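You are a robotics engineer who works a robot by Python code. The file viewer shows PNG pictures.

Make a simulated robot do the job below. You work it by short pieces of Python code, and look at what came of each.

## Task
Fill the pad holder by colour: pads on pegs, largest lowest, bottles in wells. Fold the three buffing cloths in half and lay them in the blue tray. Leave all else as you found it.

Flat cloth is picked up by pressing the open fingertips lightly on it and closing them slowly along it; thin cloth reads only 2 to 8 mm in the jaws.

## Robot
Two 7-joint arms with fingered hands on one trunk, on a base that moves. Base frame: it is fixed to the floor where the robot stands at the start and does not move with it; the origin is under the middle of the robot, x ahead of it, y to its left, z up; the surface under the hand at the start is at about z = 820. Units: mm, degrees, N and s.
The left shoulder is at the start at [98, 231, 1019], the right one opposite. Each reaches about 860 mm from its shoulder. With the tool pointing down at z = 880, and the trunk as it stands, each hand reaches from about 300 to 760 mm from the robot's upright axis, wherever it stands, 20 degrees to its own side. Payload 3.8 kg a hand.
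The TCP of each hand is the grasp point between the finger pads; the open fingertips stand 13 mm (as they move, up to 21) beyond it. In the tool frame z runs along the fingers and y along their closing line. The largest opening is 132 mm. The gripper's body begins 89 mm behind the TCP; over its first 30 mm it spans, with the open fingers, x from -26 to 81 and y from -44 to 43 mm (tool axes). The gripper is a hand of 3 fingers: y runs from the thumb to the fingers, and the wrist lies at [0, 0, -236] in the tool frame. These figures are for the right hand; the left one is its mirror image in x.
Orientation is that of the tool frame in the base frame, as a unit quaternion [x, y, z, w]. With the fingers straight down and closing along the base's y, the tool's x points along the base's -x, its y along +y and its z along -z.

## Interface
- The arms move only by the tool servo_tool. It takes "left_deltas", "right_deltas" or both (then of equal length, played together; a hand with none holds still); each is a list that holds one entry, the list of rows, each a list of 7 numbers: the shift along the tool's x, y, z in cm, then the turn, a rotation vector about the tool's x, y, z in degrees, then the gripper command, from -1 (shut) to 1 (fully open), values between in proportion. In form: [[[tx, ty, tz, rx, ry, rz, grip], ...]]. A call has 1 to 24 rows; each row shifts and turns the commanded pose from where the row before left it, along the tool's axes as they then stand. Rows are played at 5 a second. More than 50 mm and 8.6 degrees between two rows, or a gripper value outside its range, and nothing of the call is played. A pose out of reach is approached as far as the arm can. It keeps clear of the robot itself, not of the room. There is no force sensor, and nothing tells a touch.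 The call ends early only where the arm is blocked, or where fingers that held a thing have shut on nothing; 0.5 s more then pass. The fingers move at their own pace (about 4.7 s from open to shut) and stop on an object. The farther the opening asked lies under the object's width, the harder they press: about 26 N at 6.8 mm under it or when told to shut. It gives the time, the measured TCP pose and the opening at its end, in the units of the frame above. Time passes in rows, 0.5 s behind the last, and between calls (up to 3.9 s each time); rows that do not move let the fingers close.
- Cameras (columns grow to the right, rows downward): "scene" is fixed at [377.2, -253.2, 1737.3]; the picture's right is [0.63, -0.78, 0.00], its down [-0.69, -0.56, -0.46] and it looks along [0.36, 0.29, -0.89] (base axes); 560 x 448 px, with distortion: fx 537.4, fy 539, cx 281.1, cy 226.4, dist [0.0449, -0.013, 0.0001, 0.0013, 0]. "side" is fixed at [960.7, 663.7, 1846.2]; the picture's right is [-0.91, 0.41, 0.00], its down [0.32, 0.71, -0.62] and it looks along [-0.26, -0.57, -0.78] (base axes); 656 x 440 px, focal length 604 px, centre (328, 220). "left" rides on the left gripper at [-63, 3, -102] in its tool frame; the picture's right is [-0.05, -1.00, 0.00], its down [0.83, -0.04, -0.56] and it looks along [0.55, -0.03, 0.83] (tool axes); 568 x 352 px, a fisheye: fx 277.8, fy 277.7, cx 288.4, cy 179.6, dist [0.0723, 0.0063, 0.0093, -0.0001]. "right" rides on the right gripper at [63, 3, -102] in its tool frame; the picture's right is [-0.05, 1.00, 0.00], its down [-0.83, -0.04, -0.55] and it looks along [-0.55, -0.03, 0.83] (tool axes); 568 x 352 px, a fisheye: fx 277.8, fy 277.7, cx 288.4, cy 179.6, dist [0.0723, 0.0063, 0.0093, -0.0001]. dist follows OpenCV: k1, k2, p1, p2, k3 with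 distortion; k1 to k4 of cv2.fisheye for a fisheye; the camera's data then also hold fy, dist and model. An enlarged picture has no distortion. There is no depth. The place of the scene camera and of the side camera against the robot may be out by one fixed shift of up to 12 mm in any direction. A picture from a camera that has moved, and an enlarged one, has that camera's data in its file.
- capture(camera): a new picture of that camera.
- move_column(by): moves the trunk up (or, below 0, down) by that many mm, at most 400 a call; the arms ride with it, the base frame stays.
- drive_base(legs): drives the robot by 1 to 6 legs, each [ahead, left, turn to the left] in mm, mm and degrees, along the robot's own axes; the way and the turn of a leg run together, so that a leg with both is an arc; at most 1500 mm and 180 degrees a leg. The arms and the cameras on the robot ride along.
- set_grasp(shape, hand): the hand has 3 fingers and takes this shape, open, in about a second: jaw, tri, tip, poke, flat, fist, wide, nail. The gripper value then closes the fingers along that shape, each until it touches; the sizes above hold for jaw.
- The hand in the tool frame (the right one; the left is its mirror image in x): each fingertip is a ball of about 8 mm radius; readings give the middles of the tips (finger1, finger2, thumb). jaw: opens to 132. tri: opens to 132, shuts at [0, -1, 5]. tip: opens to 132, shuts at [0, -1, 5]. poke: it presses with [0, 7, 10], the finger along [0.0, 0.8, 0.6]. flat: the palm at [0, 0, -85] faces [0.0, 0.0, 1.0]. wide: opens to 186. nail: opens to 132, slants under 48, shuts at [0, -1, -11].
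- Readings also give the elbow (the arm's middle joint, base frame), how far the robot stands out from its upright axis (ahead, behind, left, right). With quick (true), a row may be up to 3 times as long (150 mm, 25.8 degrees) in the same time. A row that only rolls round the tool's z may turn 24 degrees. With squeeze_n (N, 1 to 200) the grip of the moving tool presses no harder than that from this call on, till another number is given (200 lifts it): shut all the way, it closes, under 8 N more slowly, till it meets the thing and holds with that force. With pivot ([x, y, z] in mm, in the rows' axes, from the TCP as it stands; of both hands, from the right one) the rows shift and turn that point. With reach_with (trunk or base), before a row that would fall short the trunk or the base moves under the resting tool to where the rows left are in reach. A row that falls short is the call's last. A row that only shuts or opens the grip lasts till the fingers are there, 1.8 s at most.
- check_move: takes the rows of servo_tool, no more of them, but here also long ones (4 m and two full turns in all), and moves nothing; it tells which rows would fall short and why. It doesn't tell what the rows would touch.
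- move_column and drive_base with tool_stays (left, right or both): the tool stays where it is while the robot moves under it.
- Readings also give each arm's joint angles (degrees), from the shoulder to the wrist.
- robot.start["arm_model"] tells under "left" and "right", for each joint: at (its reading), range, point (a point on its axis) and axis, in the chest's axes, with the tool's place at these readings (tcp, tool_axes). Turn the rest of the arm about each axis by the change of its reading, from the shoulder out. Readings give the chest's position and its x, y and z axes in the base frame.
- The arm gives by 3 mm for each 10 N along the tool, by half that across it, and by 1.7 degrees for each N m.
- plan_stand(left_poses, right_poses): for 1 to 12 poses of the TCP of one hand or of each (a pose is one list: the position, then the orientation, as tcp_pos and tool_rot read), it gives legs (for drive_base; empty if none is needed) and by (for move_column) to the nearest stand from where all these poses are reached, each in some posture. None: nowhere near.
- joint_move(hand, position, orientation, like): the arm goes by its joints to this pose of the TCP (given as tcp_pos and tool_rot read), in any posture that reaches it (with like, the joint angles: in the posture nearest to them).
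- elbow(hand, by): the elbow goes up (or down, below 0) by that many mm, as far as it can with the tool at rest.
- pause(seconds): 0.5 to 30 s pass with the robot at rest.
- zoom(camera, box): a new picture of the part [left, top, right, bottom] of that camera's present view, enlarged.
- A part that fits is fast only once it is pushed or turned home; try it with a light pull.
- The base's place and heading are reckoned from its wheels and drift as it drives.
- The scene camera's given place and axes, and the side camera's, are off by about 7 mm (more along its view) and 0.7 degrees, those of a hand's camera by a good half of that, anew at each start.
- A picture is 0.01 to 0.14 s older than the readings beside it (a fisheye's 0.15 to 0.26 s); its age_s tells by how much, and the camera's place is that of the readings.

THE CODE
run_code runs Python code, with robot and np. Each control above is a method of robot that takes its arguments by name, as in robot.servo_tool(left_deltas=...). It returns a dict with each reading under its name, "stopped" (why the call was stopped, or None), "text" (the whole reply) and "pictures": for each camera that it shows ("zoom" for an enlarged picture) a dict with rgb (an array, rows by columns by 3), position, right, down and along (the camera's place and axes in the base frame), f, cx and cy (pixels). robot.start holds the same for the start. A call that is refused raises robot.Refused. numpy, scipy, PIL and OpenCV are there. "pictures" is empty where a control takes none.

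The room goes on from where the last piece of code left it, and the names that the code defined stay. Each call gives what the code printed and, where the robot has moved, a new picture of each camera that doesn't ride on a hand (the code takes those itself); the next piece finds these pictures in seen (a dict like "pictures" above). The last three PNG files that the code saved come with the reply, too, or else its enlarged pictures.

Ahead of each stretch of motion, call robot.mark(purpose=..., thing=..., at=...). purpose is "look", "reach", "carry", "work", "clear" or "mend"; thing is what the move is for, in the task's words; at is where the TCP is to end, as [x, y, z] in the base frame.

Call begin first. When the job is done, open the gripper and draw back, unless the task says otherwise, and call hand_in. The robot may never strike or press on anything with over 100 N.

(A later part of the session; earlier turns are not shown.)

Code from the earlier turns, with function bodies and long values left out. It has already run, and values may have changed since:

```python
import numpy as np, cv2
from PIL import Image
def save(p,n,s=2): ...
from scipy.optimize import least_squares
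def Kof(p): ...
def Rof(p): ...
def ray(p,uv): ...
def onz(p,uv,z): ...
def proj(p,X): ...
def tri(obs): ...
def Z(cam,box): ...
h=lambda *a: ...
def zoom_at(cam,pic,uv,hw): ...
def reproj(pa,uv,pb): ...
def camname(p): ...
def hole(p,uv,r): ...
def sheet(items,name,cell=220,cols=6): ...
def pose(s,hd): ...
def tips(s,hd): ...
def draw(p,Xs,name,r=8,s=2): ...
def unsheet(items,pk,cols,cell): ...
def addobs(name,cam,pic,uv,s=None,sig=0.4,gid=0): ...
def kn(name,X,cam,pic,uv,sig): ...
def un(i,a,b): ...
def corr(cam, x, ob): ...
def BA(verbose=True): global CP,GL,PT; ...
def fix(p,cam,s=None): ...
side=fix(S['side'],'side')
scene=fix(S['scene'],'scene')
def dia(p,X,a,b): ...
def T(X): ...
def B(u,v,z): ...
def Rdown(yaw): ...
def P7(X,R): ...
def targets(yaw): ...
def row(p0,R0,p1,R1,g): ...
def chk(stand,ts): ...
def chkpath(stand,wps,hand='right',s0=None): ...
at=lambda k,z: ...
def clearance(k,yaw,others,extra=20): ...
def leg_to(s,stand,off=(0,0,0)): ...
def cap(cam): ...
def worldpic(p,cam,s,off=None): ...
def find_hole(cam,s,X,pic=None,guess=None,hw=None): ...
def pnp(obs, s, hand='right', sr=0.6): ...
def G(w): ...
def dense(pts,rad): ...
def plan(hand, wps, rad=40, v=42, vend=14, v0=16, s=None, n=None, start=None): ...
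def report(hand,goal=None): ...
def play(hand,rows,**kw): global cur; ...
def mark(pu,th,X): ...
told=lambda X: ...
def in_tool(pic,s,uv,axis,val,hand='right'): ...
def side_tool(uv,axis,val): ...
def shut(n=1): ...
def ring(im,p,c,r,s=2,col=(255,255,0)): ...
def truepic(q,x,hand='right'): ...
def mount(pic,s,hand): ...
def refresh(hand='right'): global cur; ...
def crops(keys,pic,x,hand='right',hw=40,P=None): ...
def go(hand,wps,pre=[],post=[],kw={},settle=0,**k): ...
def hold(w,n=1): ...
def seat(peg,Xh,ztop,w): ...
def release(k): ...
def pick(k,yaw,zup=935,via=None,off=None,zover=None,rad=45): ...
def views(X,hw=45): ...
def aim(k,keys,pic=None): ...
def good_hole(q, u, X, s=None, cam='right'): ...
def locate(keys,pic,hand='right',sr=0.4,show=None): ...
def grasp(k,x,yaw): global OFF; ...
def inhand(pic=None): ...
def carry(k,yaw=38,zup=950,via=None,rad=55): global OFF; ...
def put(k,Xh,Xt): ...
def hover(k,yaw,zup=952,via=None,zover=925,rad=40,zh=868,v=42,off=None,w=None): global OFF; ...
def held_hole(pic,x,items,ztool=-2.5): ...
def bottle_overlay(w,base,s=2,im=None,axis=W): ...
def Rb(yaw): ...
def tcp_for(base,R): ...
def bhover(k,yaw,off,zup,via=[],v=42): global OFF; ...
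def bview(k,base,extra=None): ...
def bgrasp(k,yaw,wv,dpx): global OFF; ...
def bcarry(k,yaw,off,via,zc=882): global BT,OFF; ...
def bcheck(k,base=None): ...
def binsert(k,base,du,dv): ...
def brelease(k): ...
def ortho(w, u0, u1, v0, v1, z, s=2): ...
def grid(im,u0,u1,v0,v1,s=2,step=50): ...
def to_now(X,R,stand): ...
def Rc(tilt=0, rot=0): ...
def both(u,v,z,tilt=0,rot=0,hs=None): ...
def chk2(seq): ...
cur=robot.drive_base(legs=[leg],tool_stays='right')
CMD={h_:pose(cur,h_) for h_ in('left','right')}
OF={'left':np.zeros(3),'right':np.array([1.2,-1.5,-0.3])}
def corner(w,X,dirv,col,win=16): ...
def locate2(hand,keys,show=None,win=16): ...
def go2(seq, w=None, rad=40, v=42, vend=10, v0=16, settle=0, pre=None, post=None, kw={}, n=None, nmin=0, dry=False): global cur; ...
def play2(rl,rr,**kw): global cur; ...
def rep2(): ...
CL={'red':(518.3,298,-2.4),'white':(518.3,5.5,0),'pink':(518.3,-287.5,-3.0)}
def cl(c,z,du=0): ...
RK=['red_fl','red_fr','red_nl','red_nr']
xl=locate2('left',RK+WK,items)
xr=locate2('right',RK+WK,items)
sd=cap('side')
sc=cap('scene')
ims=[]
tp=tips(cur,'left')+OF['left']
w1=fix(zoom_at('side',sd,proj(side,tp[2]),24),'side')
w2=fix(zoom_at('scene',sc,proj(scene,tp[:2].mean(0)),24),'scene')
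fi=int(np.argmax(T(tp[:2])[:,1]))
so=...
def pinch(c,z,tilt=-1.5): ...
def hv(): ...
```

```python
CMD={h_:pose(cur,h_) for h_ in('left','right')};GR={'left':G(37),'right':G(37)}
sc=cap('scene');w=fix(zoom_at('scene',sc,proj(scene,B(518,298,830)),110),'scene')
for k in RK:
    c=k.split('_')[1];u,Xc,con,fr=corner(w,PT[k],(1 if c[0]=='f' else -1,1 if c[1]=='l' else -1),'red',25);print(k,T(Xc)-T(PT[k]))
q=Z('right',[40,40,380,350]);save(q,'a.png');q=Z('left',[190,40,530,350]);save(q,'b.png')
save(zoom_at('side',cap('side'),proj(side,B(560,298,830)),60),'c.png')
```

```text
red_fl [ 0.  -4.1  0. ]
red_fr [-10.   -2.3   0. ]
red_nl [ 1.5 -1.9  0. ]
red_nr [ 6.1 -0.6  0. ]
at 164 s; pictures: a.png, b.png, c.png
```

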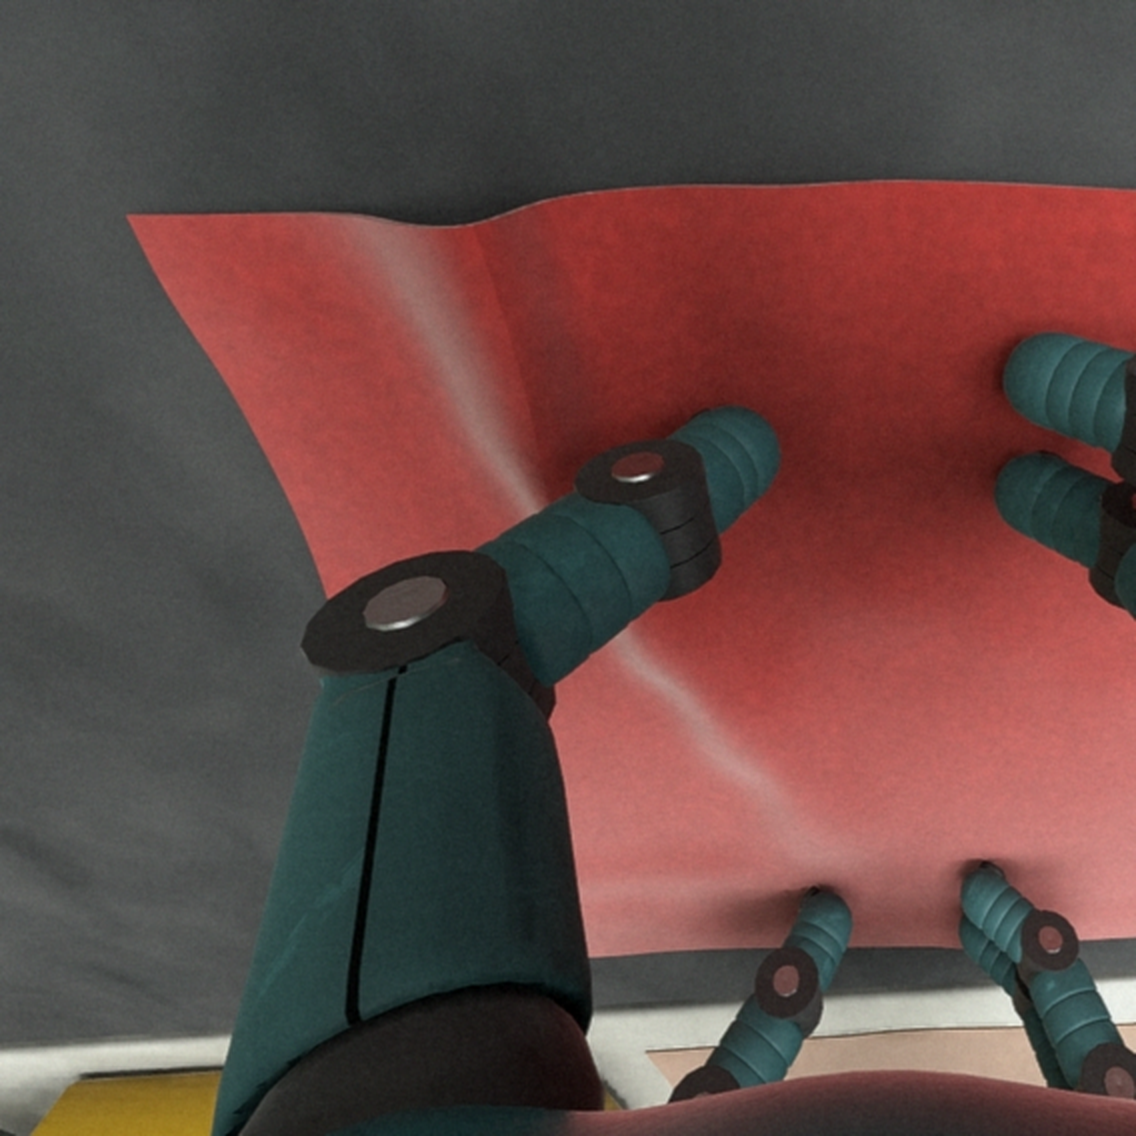

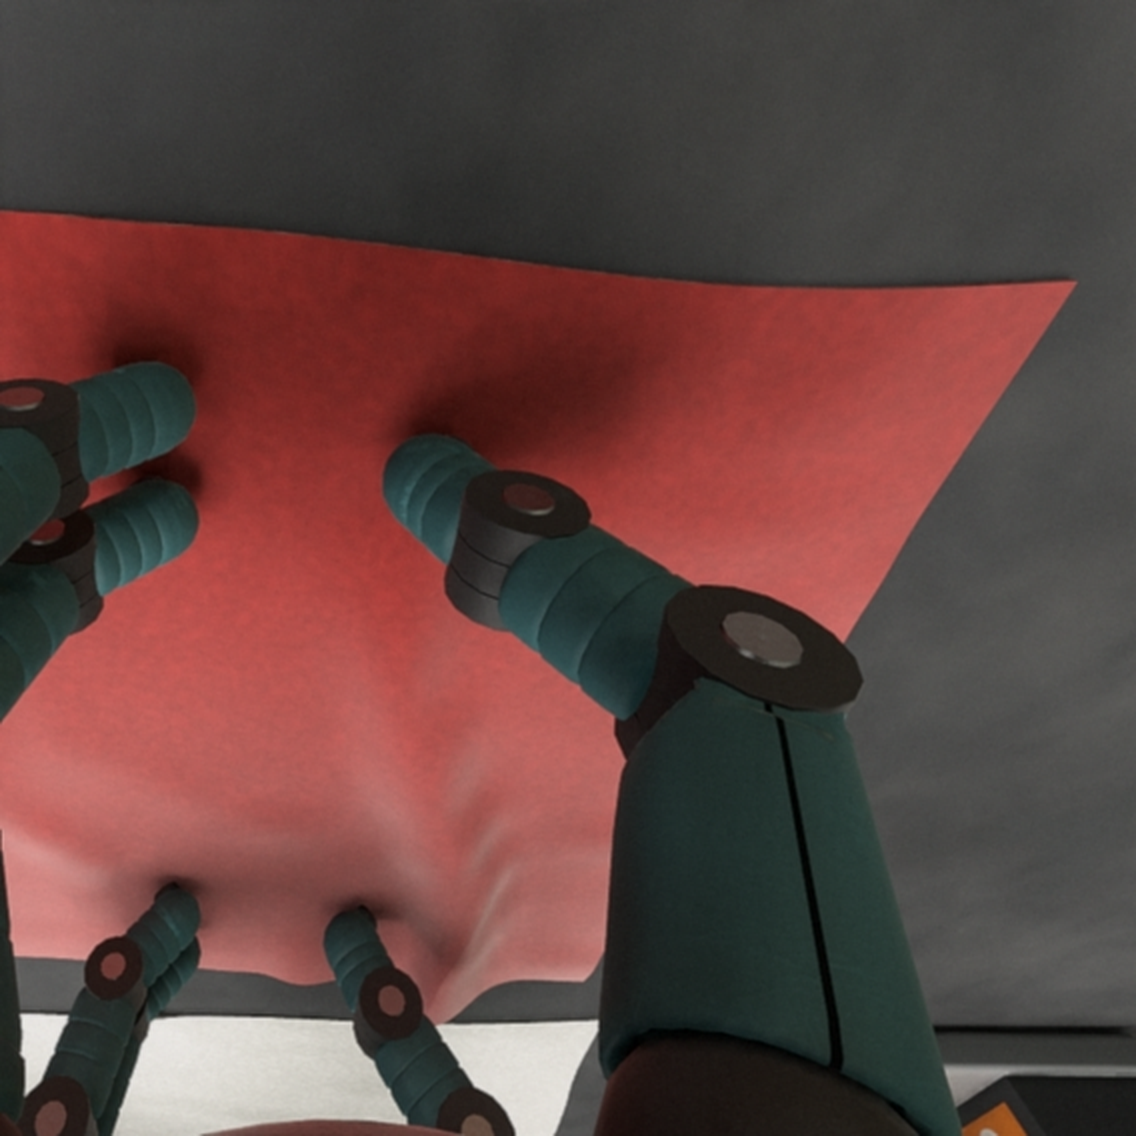

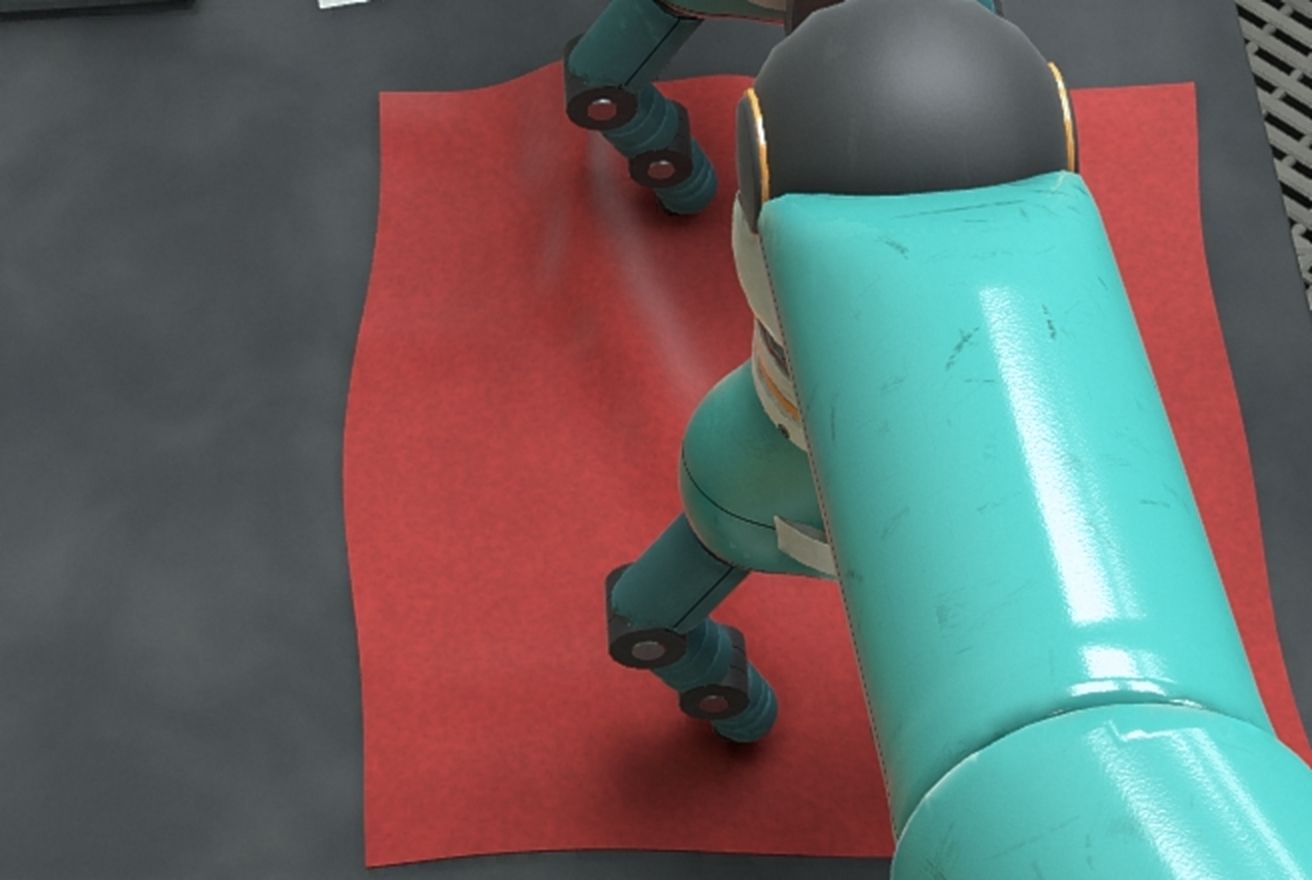

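```python
ims=[];WQ={}
for cam,oth,xx in(('right','left',xr),('left','right',xl)):
    pic=cap(cam);tp=tips(cur,oth)+OF[oth];w0=truepic(pic,xx,cam)
    q=zoom_at(cam,pic,proj(w0,tp.mean(0)+[0,0,3]),44);w=truepic(q,xx,cam);WQ[cam]=w;print(oth,T(tp))
    im=draw(w,tp,None,s=2)
    for t in tp: ring(im,w,np.r_[t[:2],819.3],3,col=(0,255,255))
    Image.fromarray(im[200:900]).save('a.png' if cam=='right' else 'b.png')
```

```text
left [[493.9 396.3 827.4]
 [492.9 372.  827.4]
 [545.1 380.9 826.7]]
right [[484.2 202.  828.9]
 [485.5 226.1 828.9]
 [541.4 212.8 828.8]]
at 164 s; pictures: a.png, b.png
```

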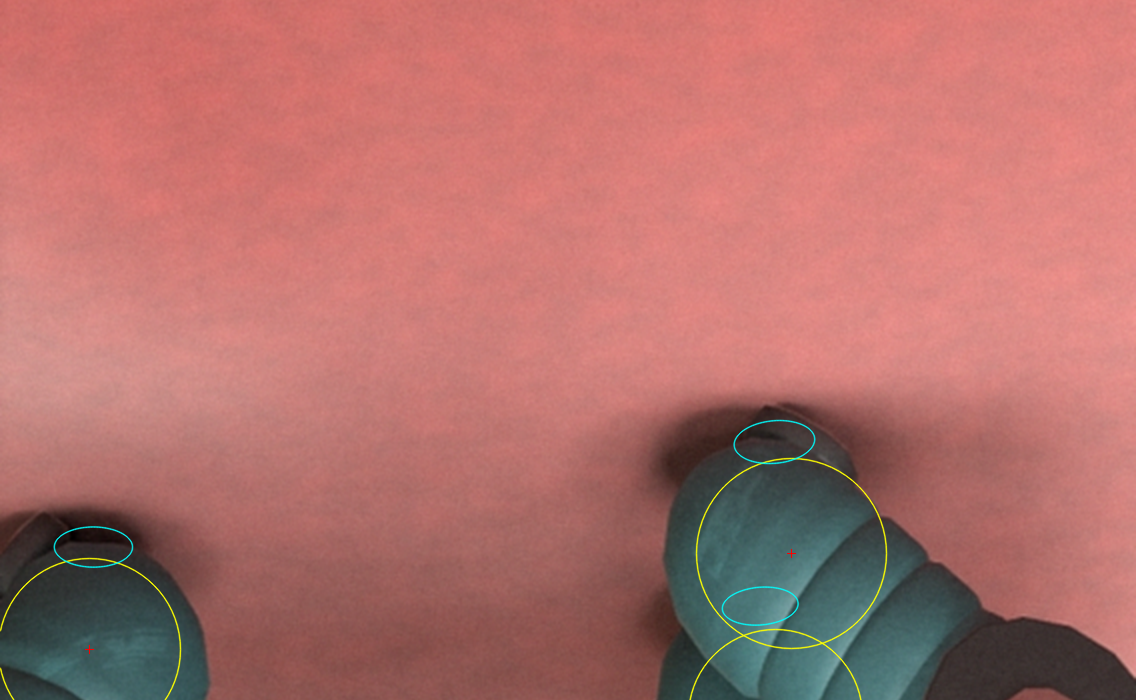

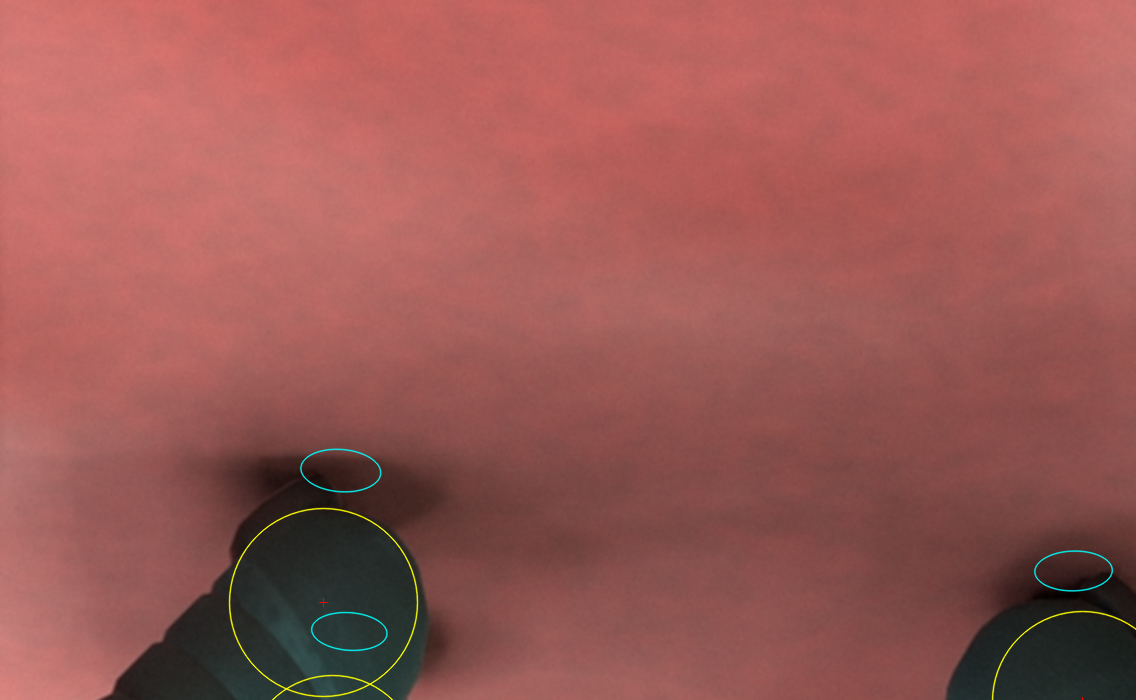

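```python
def press_rows(c,zs,tilts,w):
    u,v,r=CL[c];rows={}
    for h_ in('left','right'):
        X,R=both(u,v,zs[h_],tilts[h_],r)[h_];g1=(X-OF[h_],R)
        rows[h_]=[[float(a) for a in row(*CMD[h_],*g1,G(w[h_]))]];CMD[h_]=g1
    return rows
rows=press_rows('red',{'left':829.4,'right':830.8},{'left':-3,'right':-2},{'left':37,'right':37})
play2(rows['left']+shut(2),rows['right']+shut(2));rep2()
def look3(X=None):
    save(cap('left'),'a.png');save(cap('right'),'b.png')
    X=0.5*(pose(cur,'left')[0]+pose(cur,'right')[0]) if X is None else X
    a=zoom_at('scene',cap('scene'),proj(scene,X),130)['rgb'];b=zoom_at('side',cap('side'),proj(side,X),80)['rgb']
    Image.fromarray(np.hstack([a[:440],b[:440]])).save('c.png')
look3()
```

```text
left t 169.6 [522.3 382.2 832.7] open 37.4 tips [[-12.4, 27.0, 4.9], [12.0, 26.9, 5.0], [0.7, -27.2, 4.4]] j [141.2, 66.6, -94.6, 128.6, -70.2, 75.8, 84.9] err [ 0.4 -0.8  3.3] 0.57
right t 169.6 [515.2 213.4 833. ] open 37.8 tips [[12.2, 26.2, 4.0], [-12.4, 25.9, 4.7], [-0.6, -28.1, 3.6]] j [124.4, 57.5, -72.7, 125.8, -76.4, 89.4, 98.8] err [0.4 0.3 2.2] 0.41
at 173 s; pictures: scene, side, a.png, b.png, c.png
```

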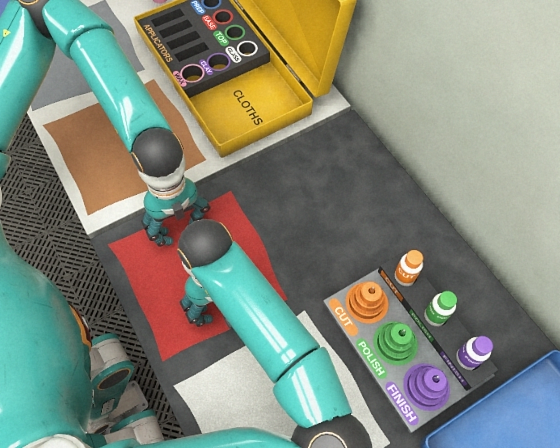

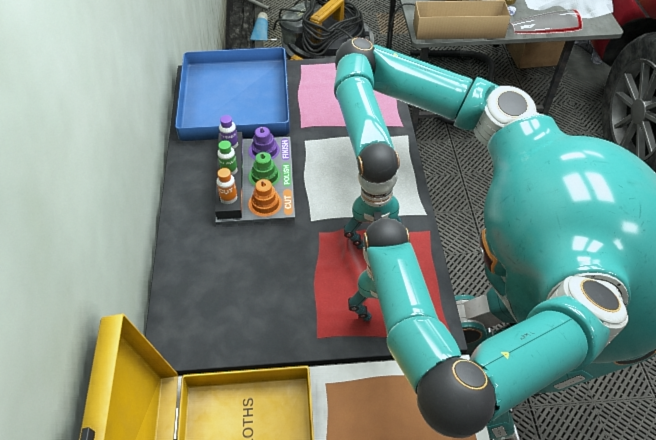

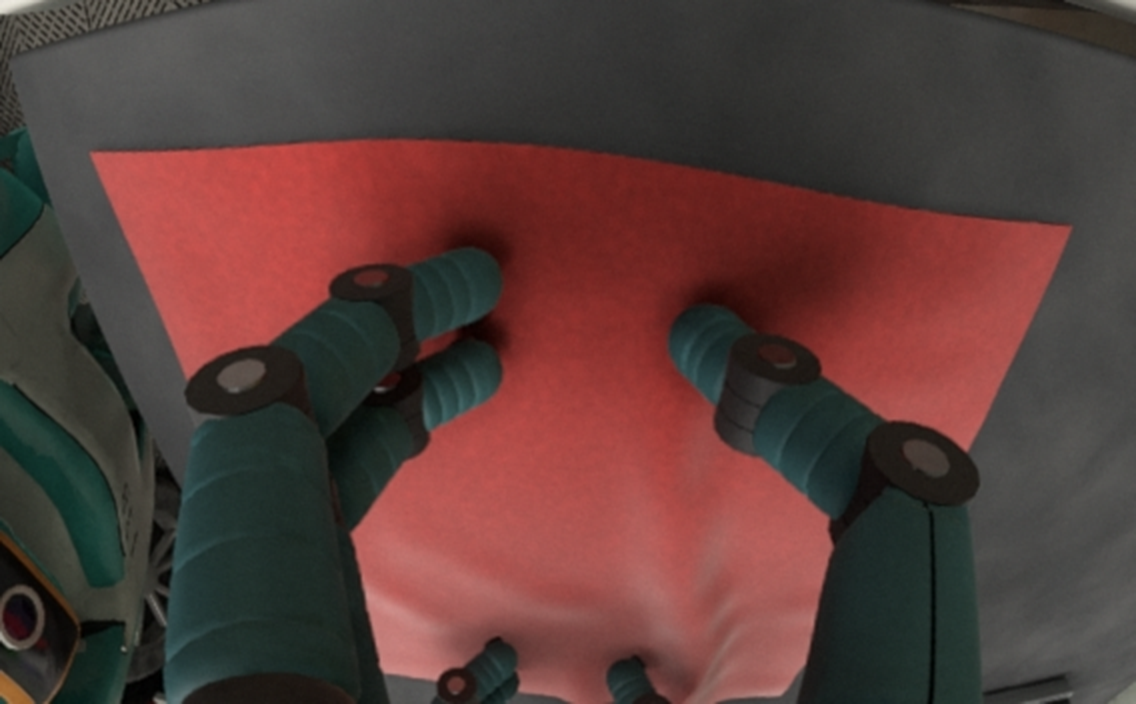

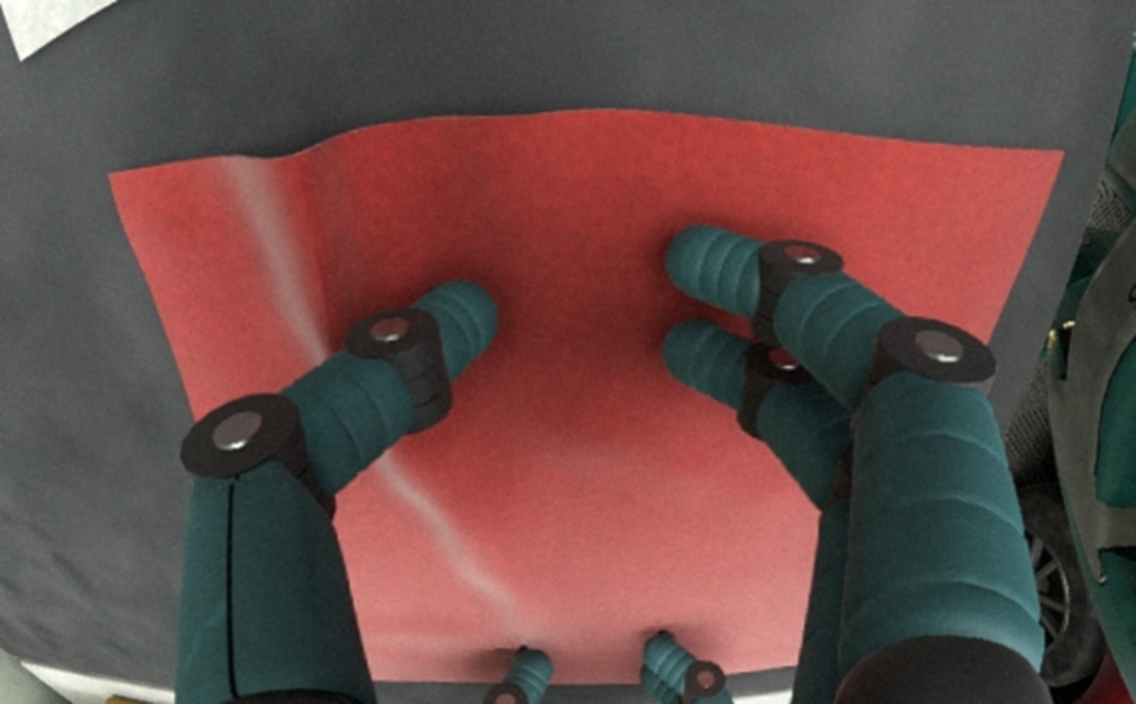

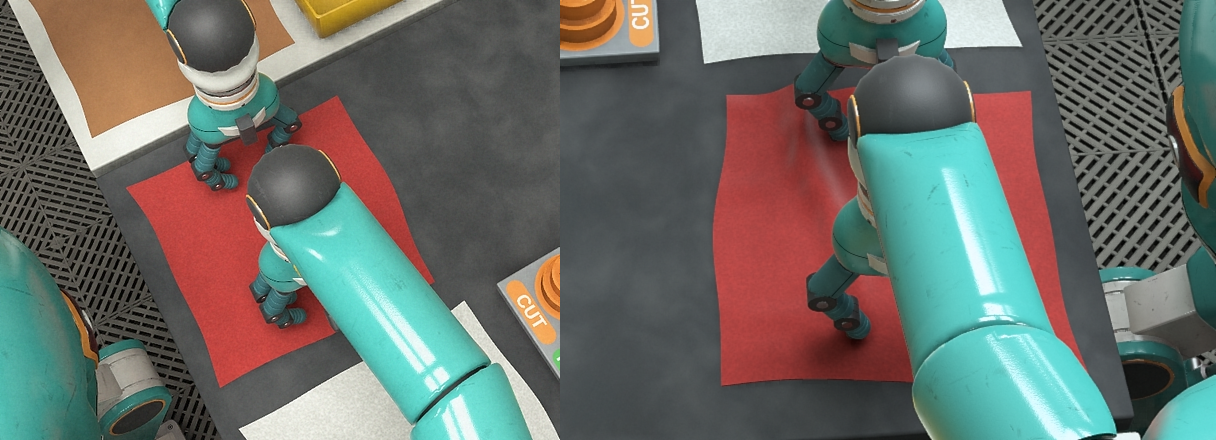

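```python
rows=press_rows('red',{'left':831.7,'right':832.1},{'left':-3,'right':-2},{'left':0,'right':0})
play2(rows['left']+shut(1),rows['right']+shut(1),squeeze_n=200);rep2()
look3()
```

```text
left t 176.1 [521.8 382.3 833. ] open 38.2 tips [[-12.4, 27.0, 4.9], [12.0, 26.9, 5.0], [-0.2, -27.1, 3.7]] j [141.2, 66.6, -94.5, 128.5, -69.8, 75.9, 84.6] err [-0.  -0.6  1.3] 0.27
right t 176.1 [515.3 213.4 833.2] open 37.4 tips [[12.6, 27.3, 5.0], [-12.4, 25.9, 4.7], [-0.6, -28.1, 3.6]] j [124.5, 57.5, -72.6, 125.8, -76.3, 89.4, 98.7] err [0.6 0.3 1.1] 0.41
at 180 s; pictures: scene, side, a.png, b.png, c.png
```

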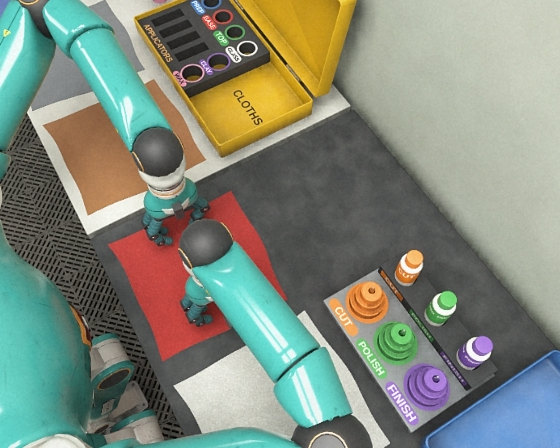

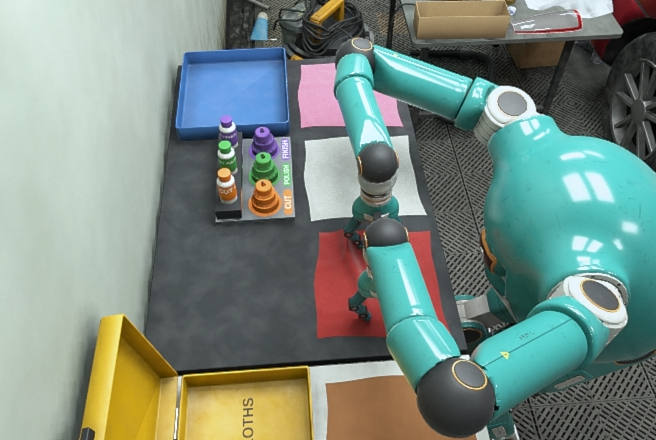

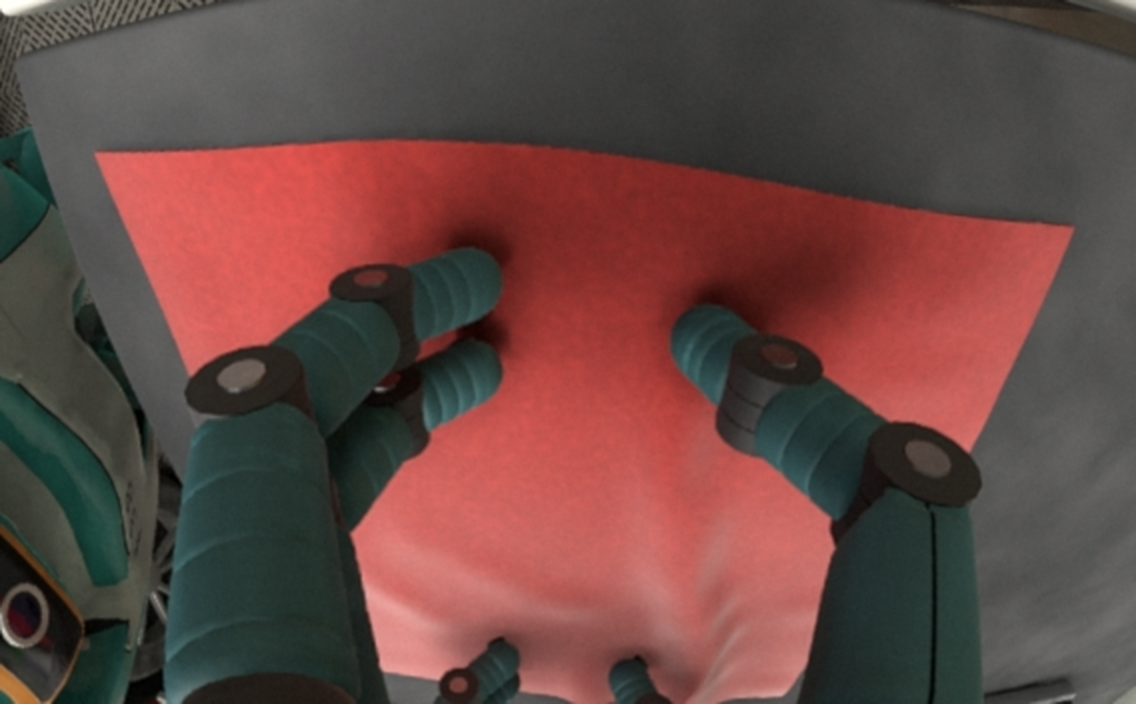

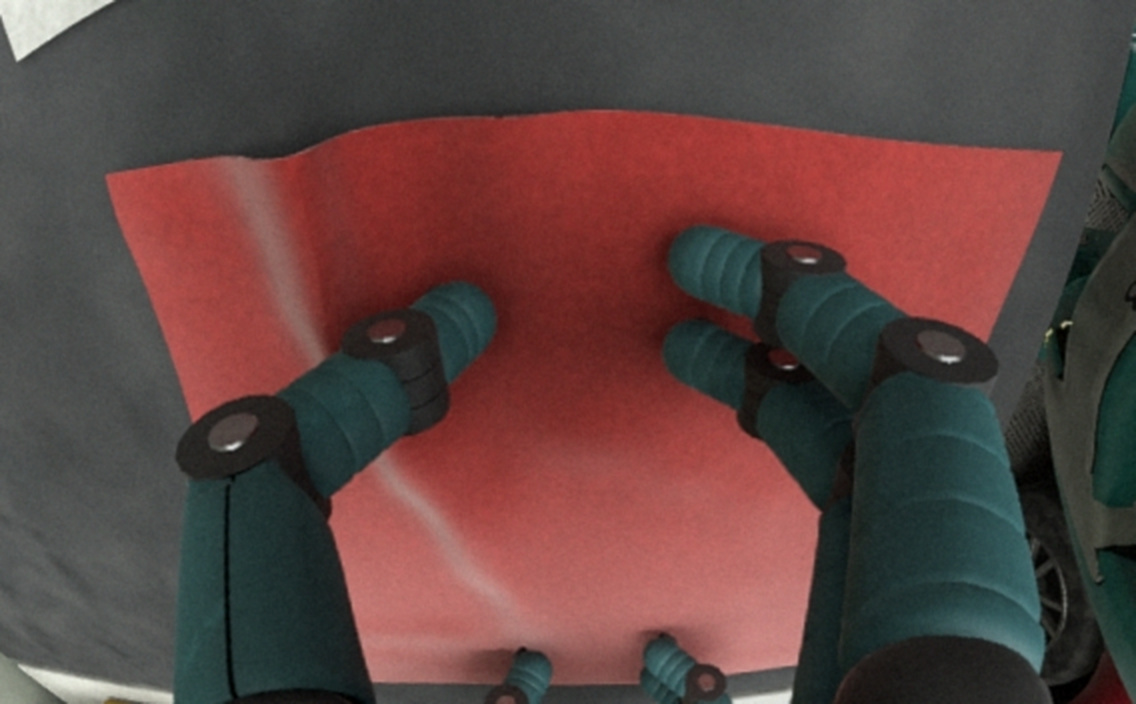

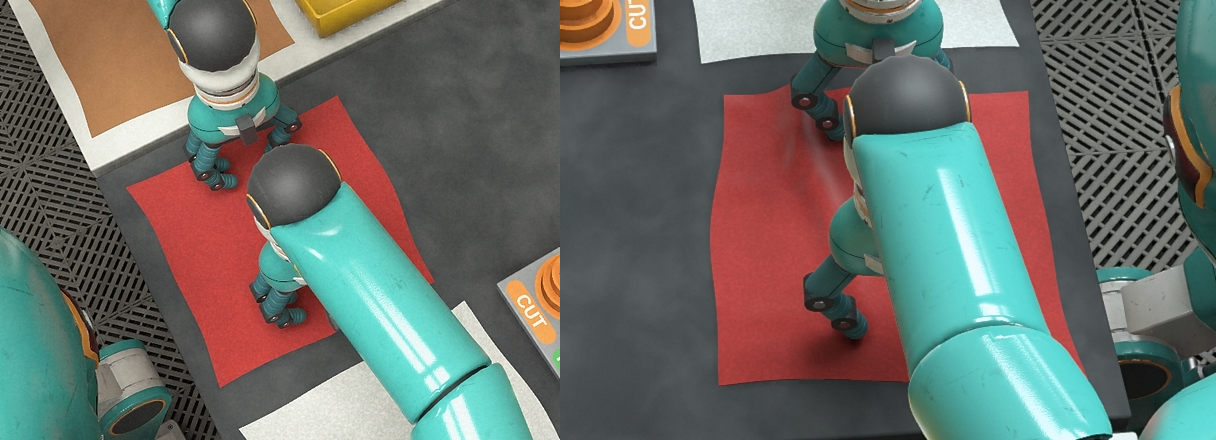

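```python
rows=press_rows('red',{'left':832.6,'right':832.9},{'left':-3,'right':-2},{'left':0,'right':0})
play2(rows['left']+shut(1),rows['right']+shut(1));rep2();print(cur['text'])
look3()
```

```text
left t 182.7 [522.  382.4 833.1] open 37.8 tips [[-12.4, 27.0, 4.9], [12.0, 26.9, 5.0], [-0.2, -27.1, 3.7]] j [141.2, 66.6, -94.5, 128.5, -69.8, 75.9, 84.5] err [ 0.1 -0.6  0.5] 0.19
right t 182.7 [515.3 213.2 833.2] open 37.4 tips [[12.6, 27.3, 5.0], [-12.4, 25.9, 4.7], [-0.6, -28.1, 3.6]] j [124.5, 57.5, -72.6, 125.7, -76.1, 89.5, 98.6] err [0.5 0.1 0.3] 0.37
clock: 182.7
left_tcp_pos: [620.9, 177.7, 834.1]
left_tool_rot: [-0.553, 0.833, 0.021, -0.015]
left_grip_width: 37.8
left_shape: jaw
left_fingertips: [[-12.4, 27.0, 4.9], [12.0, 26.9, 5.0], [-0.2, -27.1, 3.7]]
left_joint angles: [141.2, 66.6, -94.5, 128.5, -69.8, 75.9, 84.5]
left_elbow: [696.0, 457.9, 1134.9]
right_tcp_pos: [558.7, 16.8, 834.5]
right_tool_rot: [-0.554, 0.832, 0.013, -0.01]
right_grip_width: 37.4
right_shape: jaw
right_fingertips: [[12.6, 27.3, 5.0], [-12.4, 25.9, 4.7], [-0.6, -28.1, 3.6]]
right_joint angles: [124.5, 57.5, -72.6, 125.7, -76.1, 89.5, 98.6]
right_elbow: [465.9, -268.1, 1066.1]
left joints allow a turn about the tool's z of: [260.0, -90.0]
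right joints allow a turn about the tool's z of: [70.0, -270.0]
trunk travel left (down, up): [-300.0, 182.0]
robot x, y, heading: [225.8, 213.8, -20.6]
stands out: [460.0, 290.0, 460.0, 420.0]
chest position: [277.9, 192.6, 1001.9]
chest axes: [[0.7905, -0.2942, -0.5372], [0.3488, 0.9372, 0.0001], [0.5034, -0.1875, 0.8435]]
at 186 s; pictures: scene, side, a.png, b.png, c.png
```

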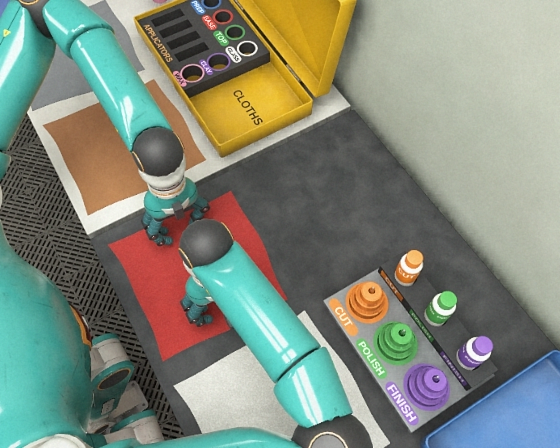

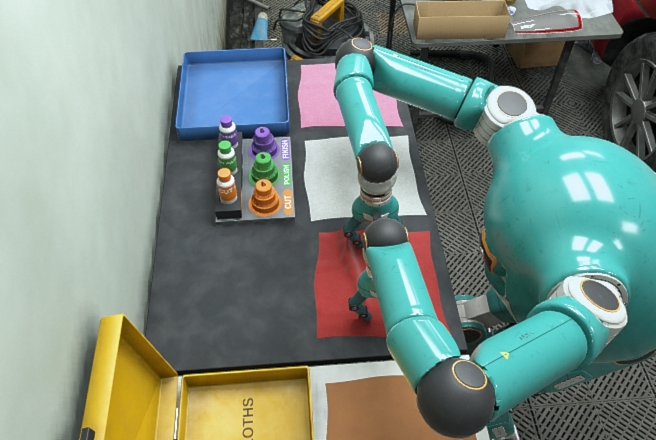

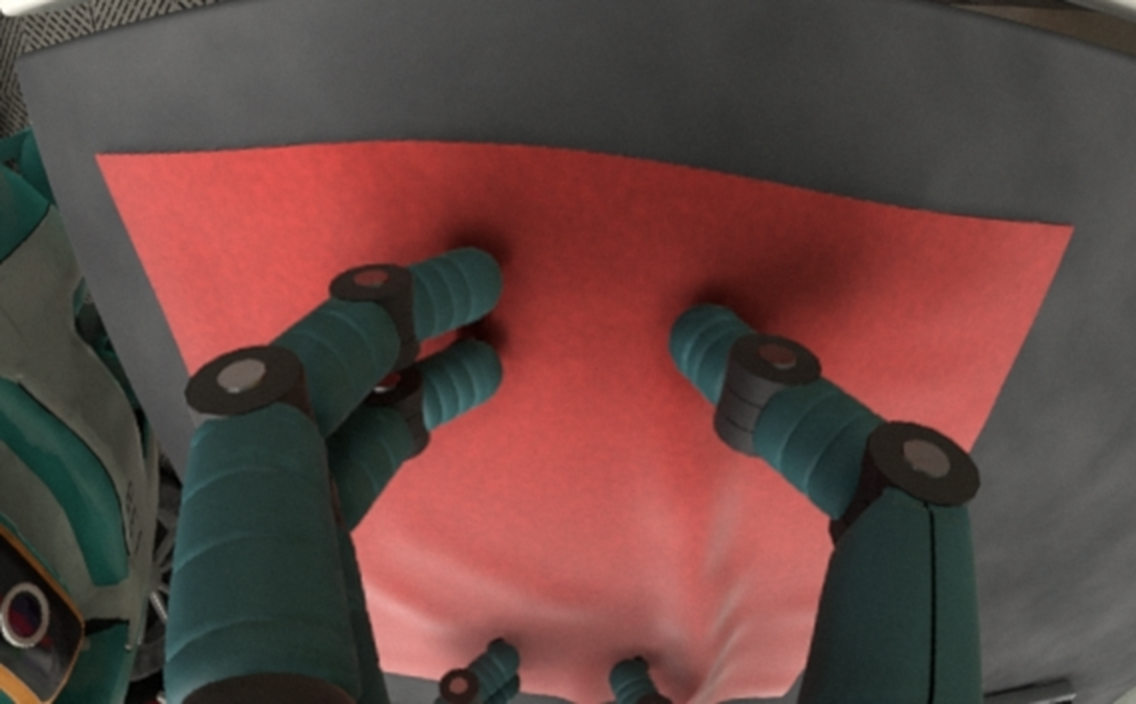

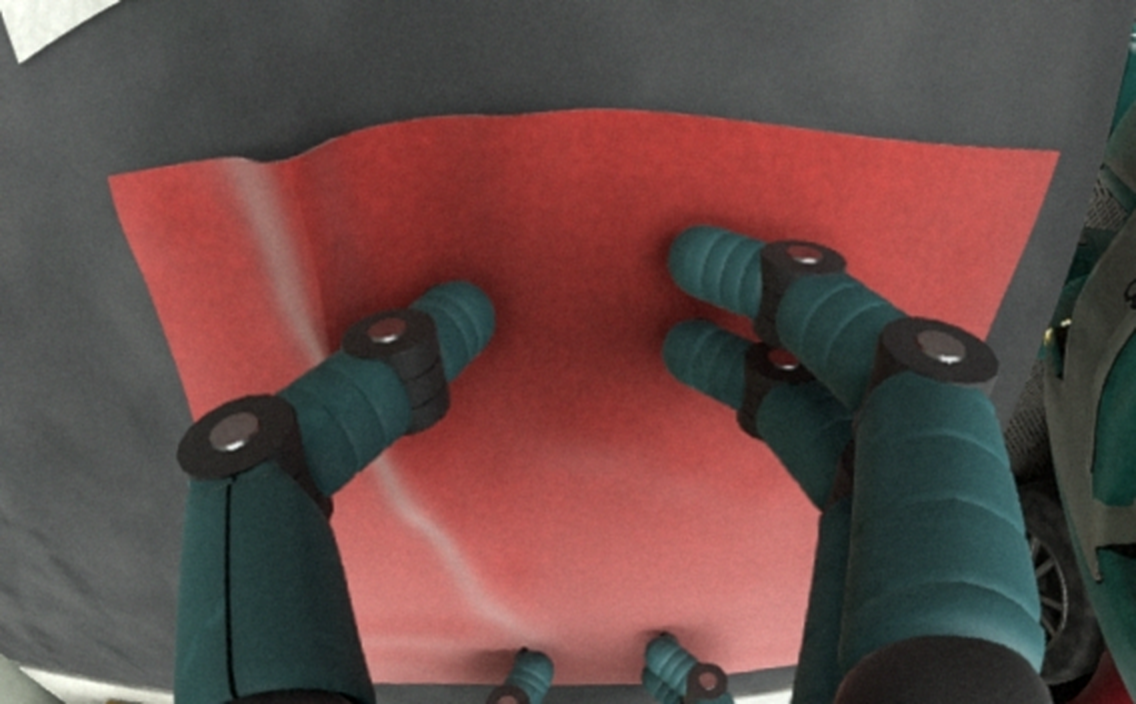

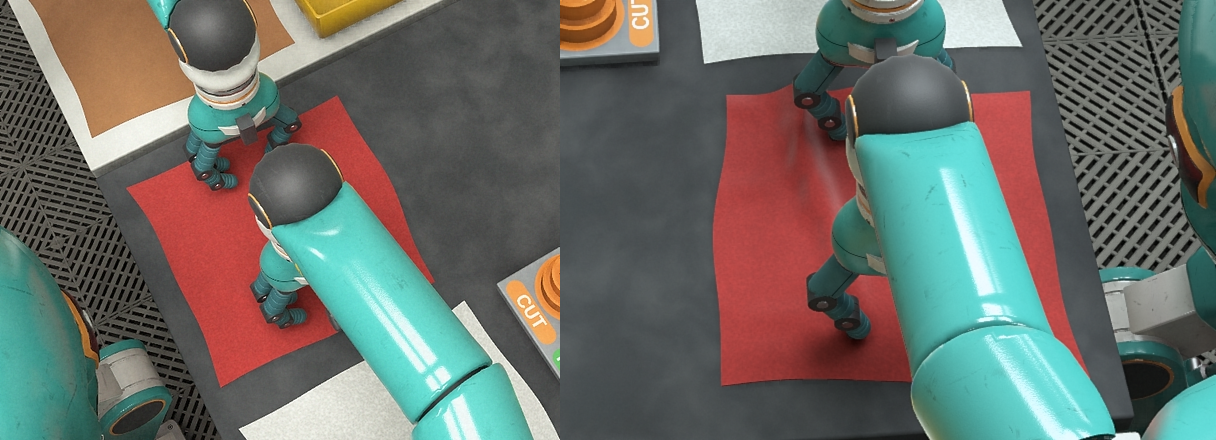

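```python
r=[[0,0,0,0,0,0,G(w)] for w in(42,38.5,35,31.5,28)]
play2(r,r);rep2();look3()
```

```text
left t 190.4 [521.9 383.5 832.7] open 27.0 tips [[-12.3, 22.2, 4.7], [12.2, 22.1, 5.3], [-0.5, -20.8, 3.6]] j [141.1, 66.6, -94.6, 128.4, -69.7, 76.0, 84.5] err [0.  0.6 0.1] 0.32
right t 190.4 [514.8 213.  832.8] open 27.0 tips [[12.2, 22.3, 4.9], [-11.5, 21.8, 5.4], [-0.8, -19.9, 3.1]] j [124.4, 57.5, -72.6, 125.7, -76.1, 89.5, 98.7] err [ 0.1 -0.1 -0.1] 0.18
at 190 s; pictures: scene, side, a.png, b.png, c.png
```

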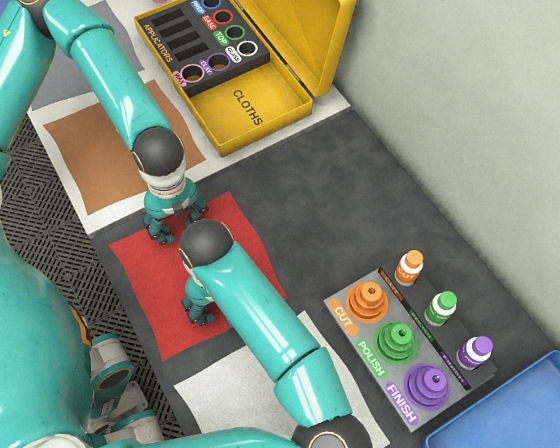

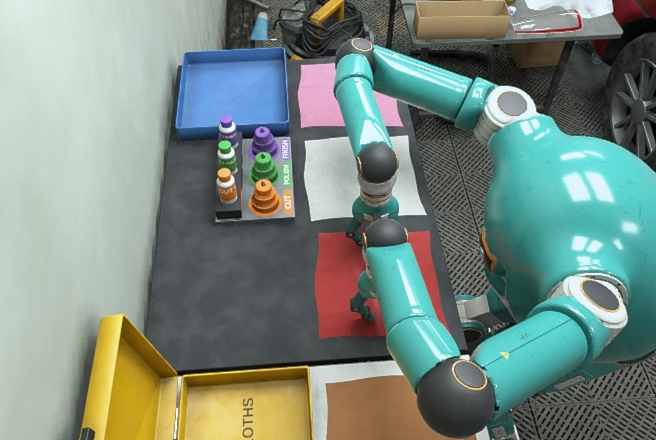

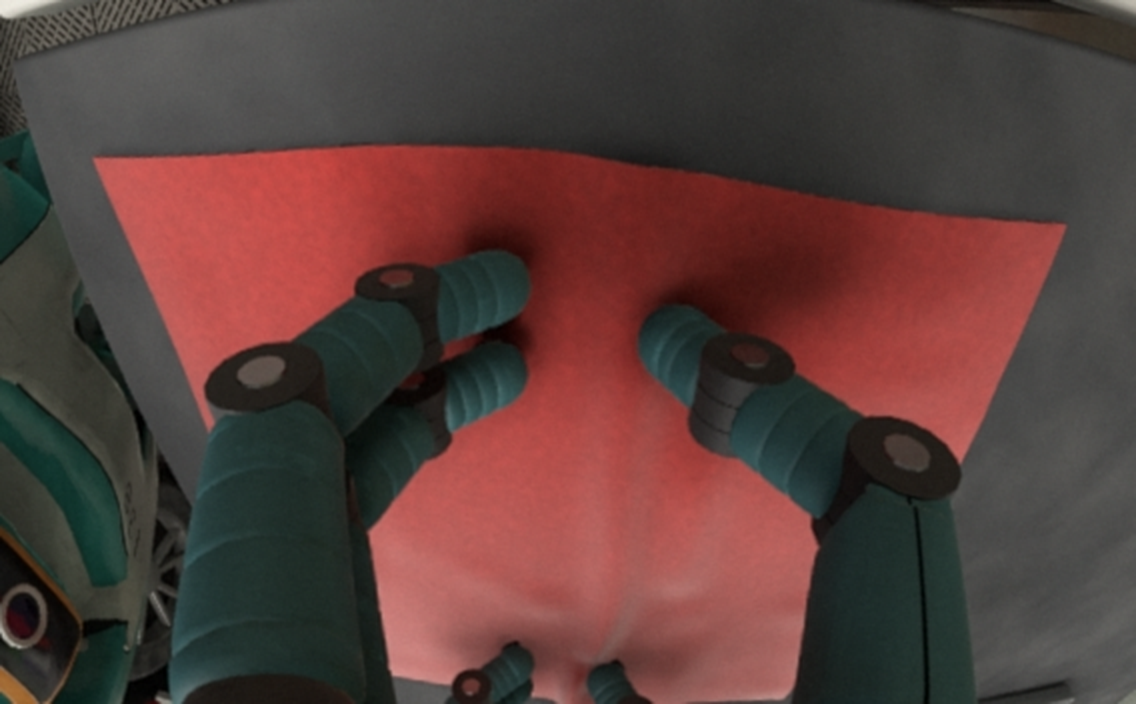

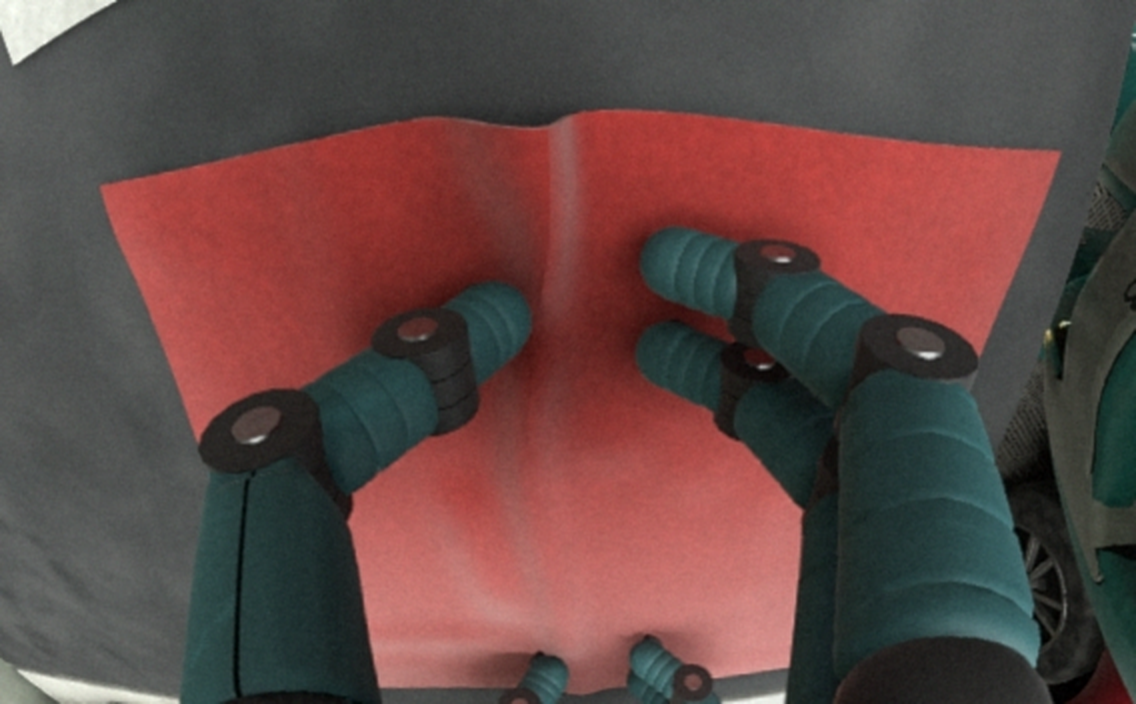

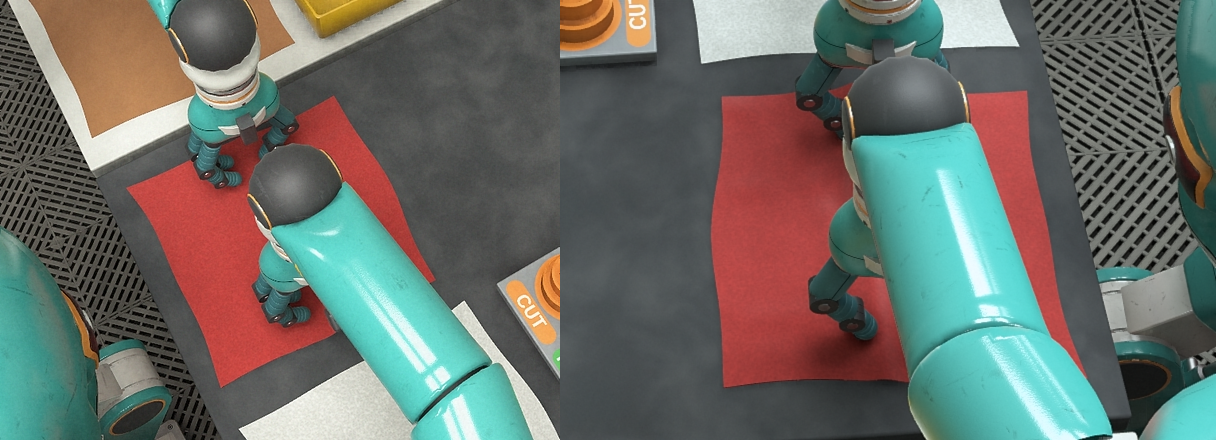

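```python
rows=press_rows('red',{'left':831.8,'right':832.2},{'left':-3,'right':-2},{'left':28,'right':28})
r=[[0,0,0,0,0,0,G(w)] for w in(24.5,21,17.5,14)]
play2(rows['left']+r,rows['right']+r);rep2();look3()
```

```text
STOPPED clock: 193.0
left_tcp_pos: [619.1, 178.8, 834.2]
left_tool_rot: [-0.554, 0.832, 0.024, -0.015]
left_grip_width: 14.0
left_shape: jaw
left_fingertips: [[-12.5, 15.8, 5.0], [12.3, 14.7, 5.3], [-0.4, -16.1, 3.8]]
left_joint angles: [141.2, 66.5, -94.4, 128.5, -69.5, 76.1, 84.7]
left_elbow: [696.1, 458.1, 1135.2]
right_tcp_pos: [558.4, 16.8, 834.4]
right_tool_rot: [-0.553, 0.833, 0.014, -0.01]
right_grip_width: 13.0
right_shape: jaw
right_fingertips: [[12.3, 14.0, 4.9], [-12.0, 14.1, 4.5], [0.5, -13.5, 2.9]]
right_joint angles: [124.4, 57.5, -72.6, 125.6, -76.1, 89.5, 98.7]
right_elbow: [467.0, -268.2, 1066.0]
left joints allow a turn about the tool's z of: [260.0, -90.0]
right joints allow a turn about the tool's z of: [70.0, -270.0]
trunk travel left (down, up): [-300.0, 182.0]
robot x, y, heading: [225.8, 213.8, -20.6]
stands out: [460.0, 290.0, 460.0, 420.0]
chest position: [277.8, 192.7, 1002.0]
chest axes: [[0.7906, -0.2942, -0.537], [0.3488, 0.9372, 0.0], [0.5033, -0.1873, 0.8436]]
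stopped in row 5 (left hand): the held thing left the tool; the commanded pose is now the measured one
left t 193.0 [519.9 382.8 833.2] open 14.0 tips [[-12.5, 15.8, 5.0], [12.3, 14.7, 5.3], [-0.4, -16.1, 3.8]] j [141.2, 66.5, -94.4, 128.5, -69.5, 76.1, 84.7] err [-1.9 -0.2  1.4] 0.41
right t 193.0 [515.  213.1 833.1] open 13.0 tips [[12.3, 14.0, 4.9], [-12.0, 14.1, 4.5], [0.5, -13.5, 2.9]] j [124.4, 57.5, -72.6, 125.6, -76.1, 89.5, 98.7] err [0.2 0.  0.9] 0.18
at 193 s; pictures: scene, side, a.png, b.png, c.png
```

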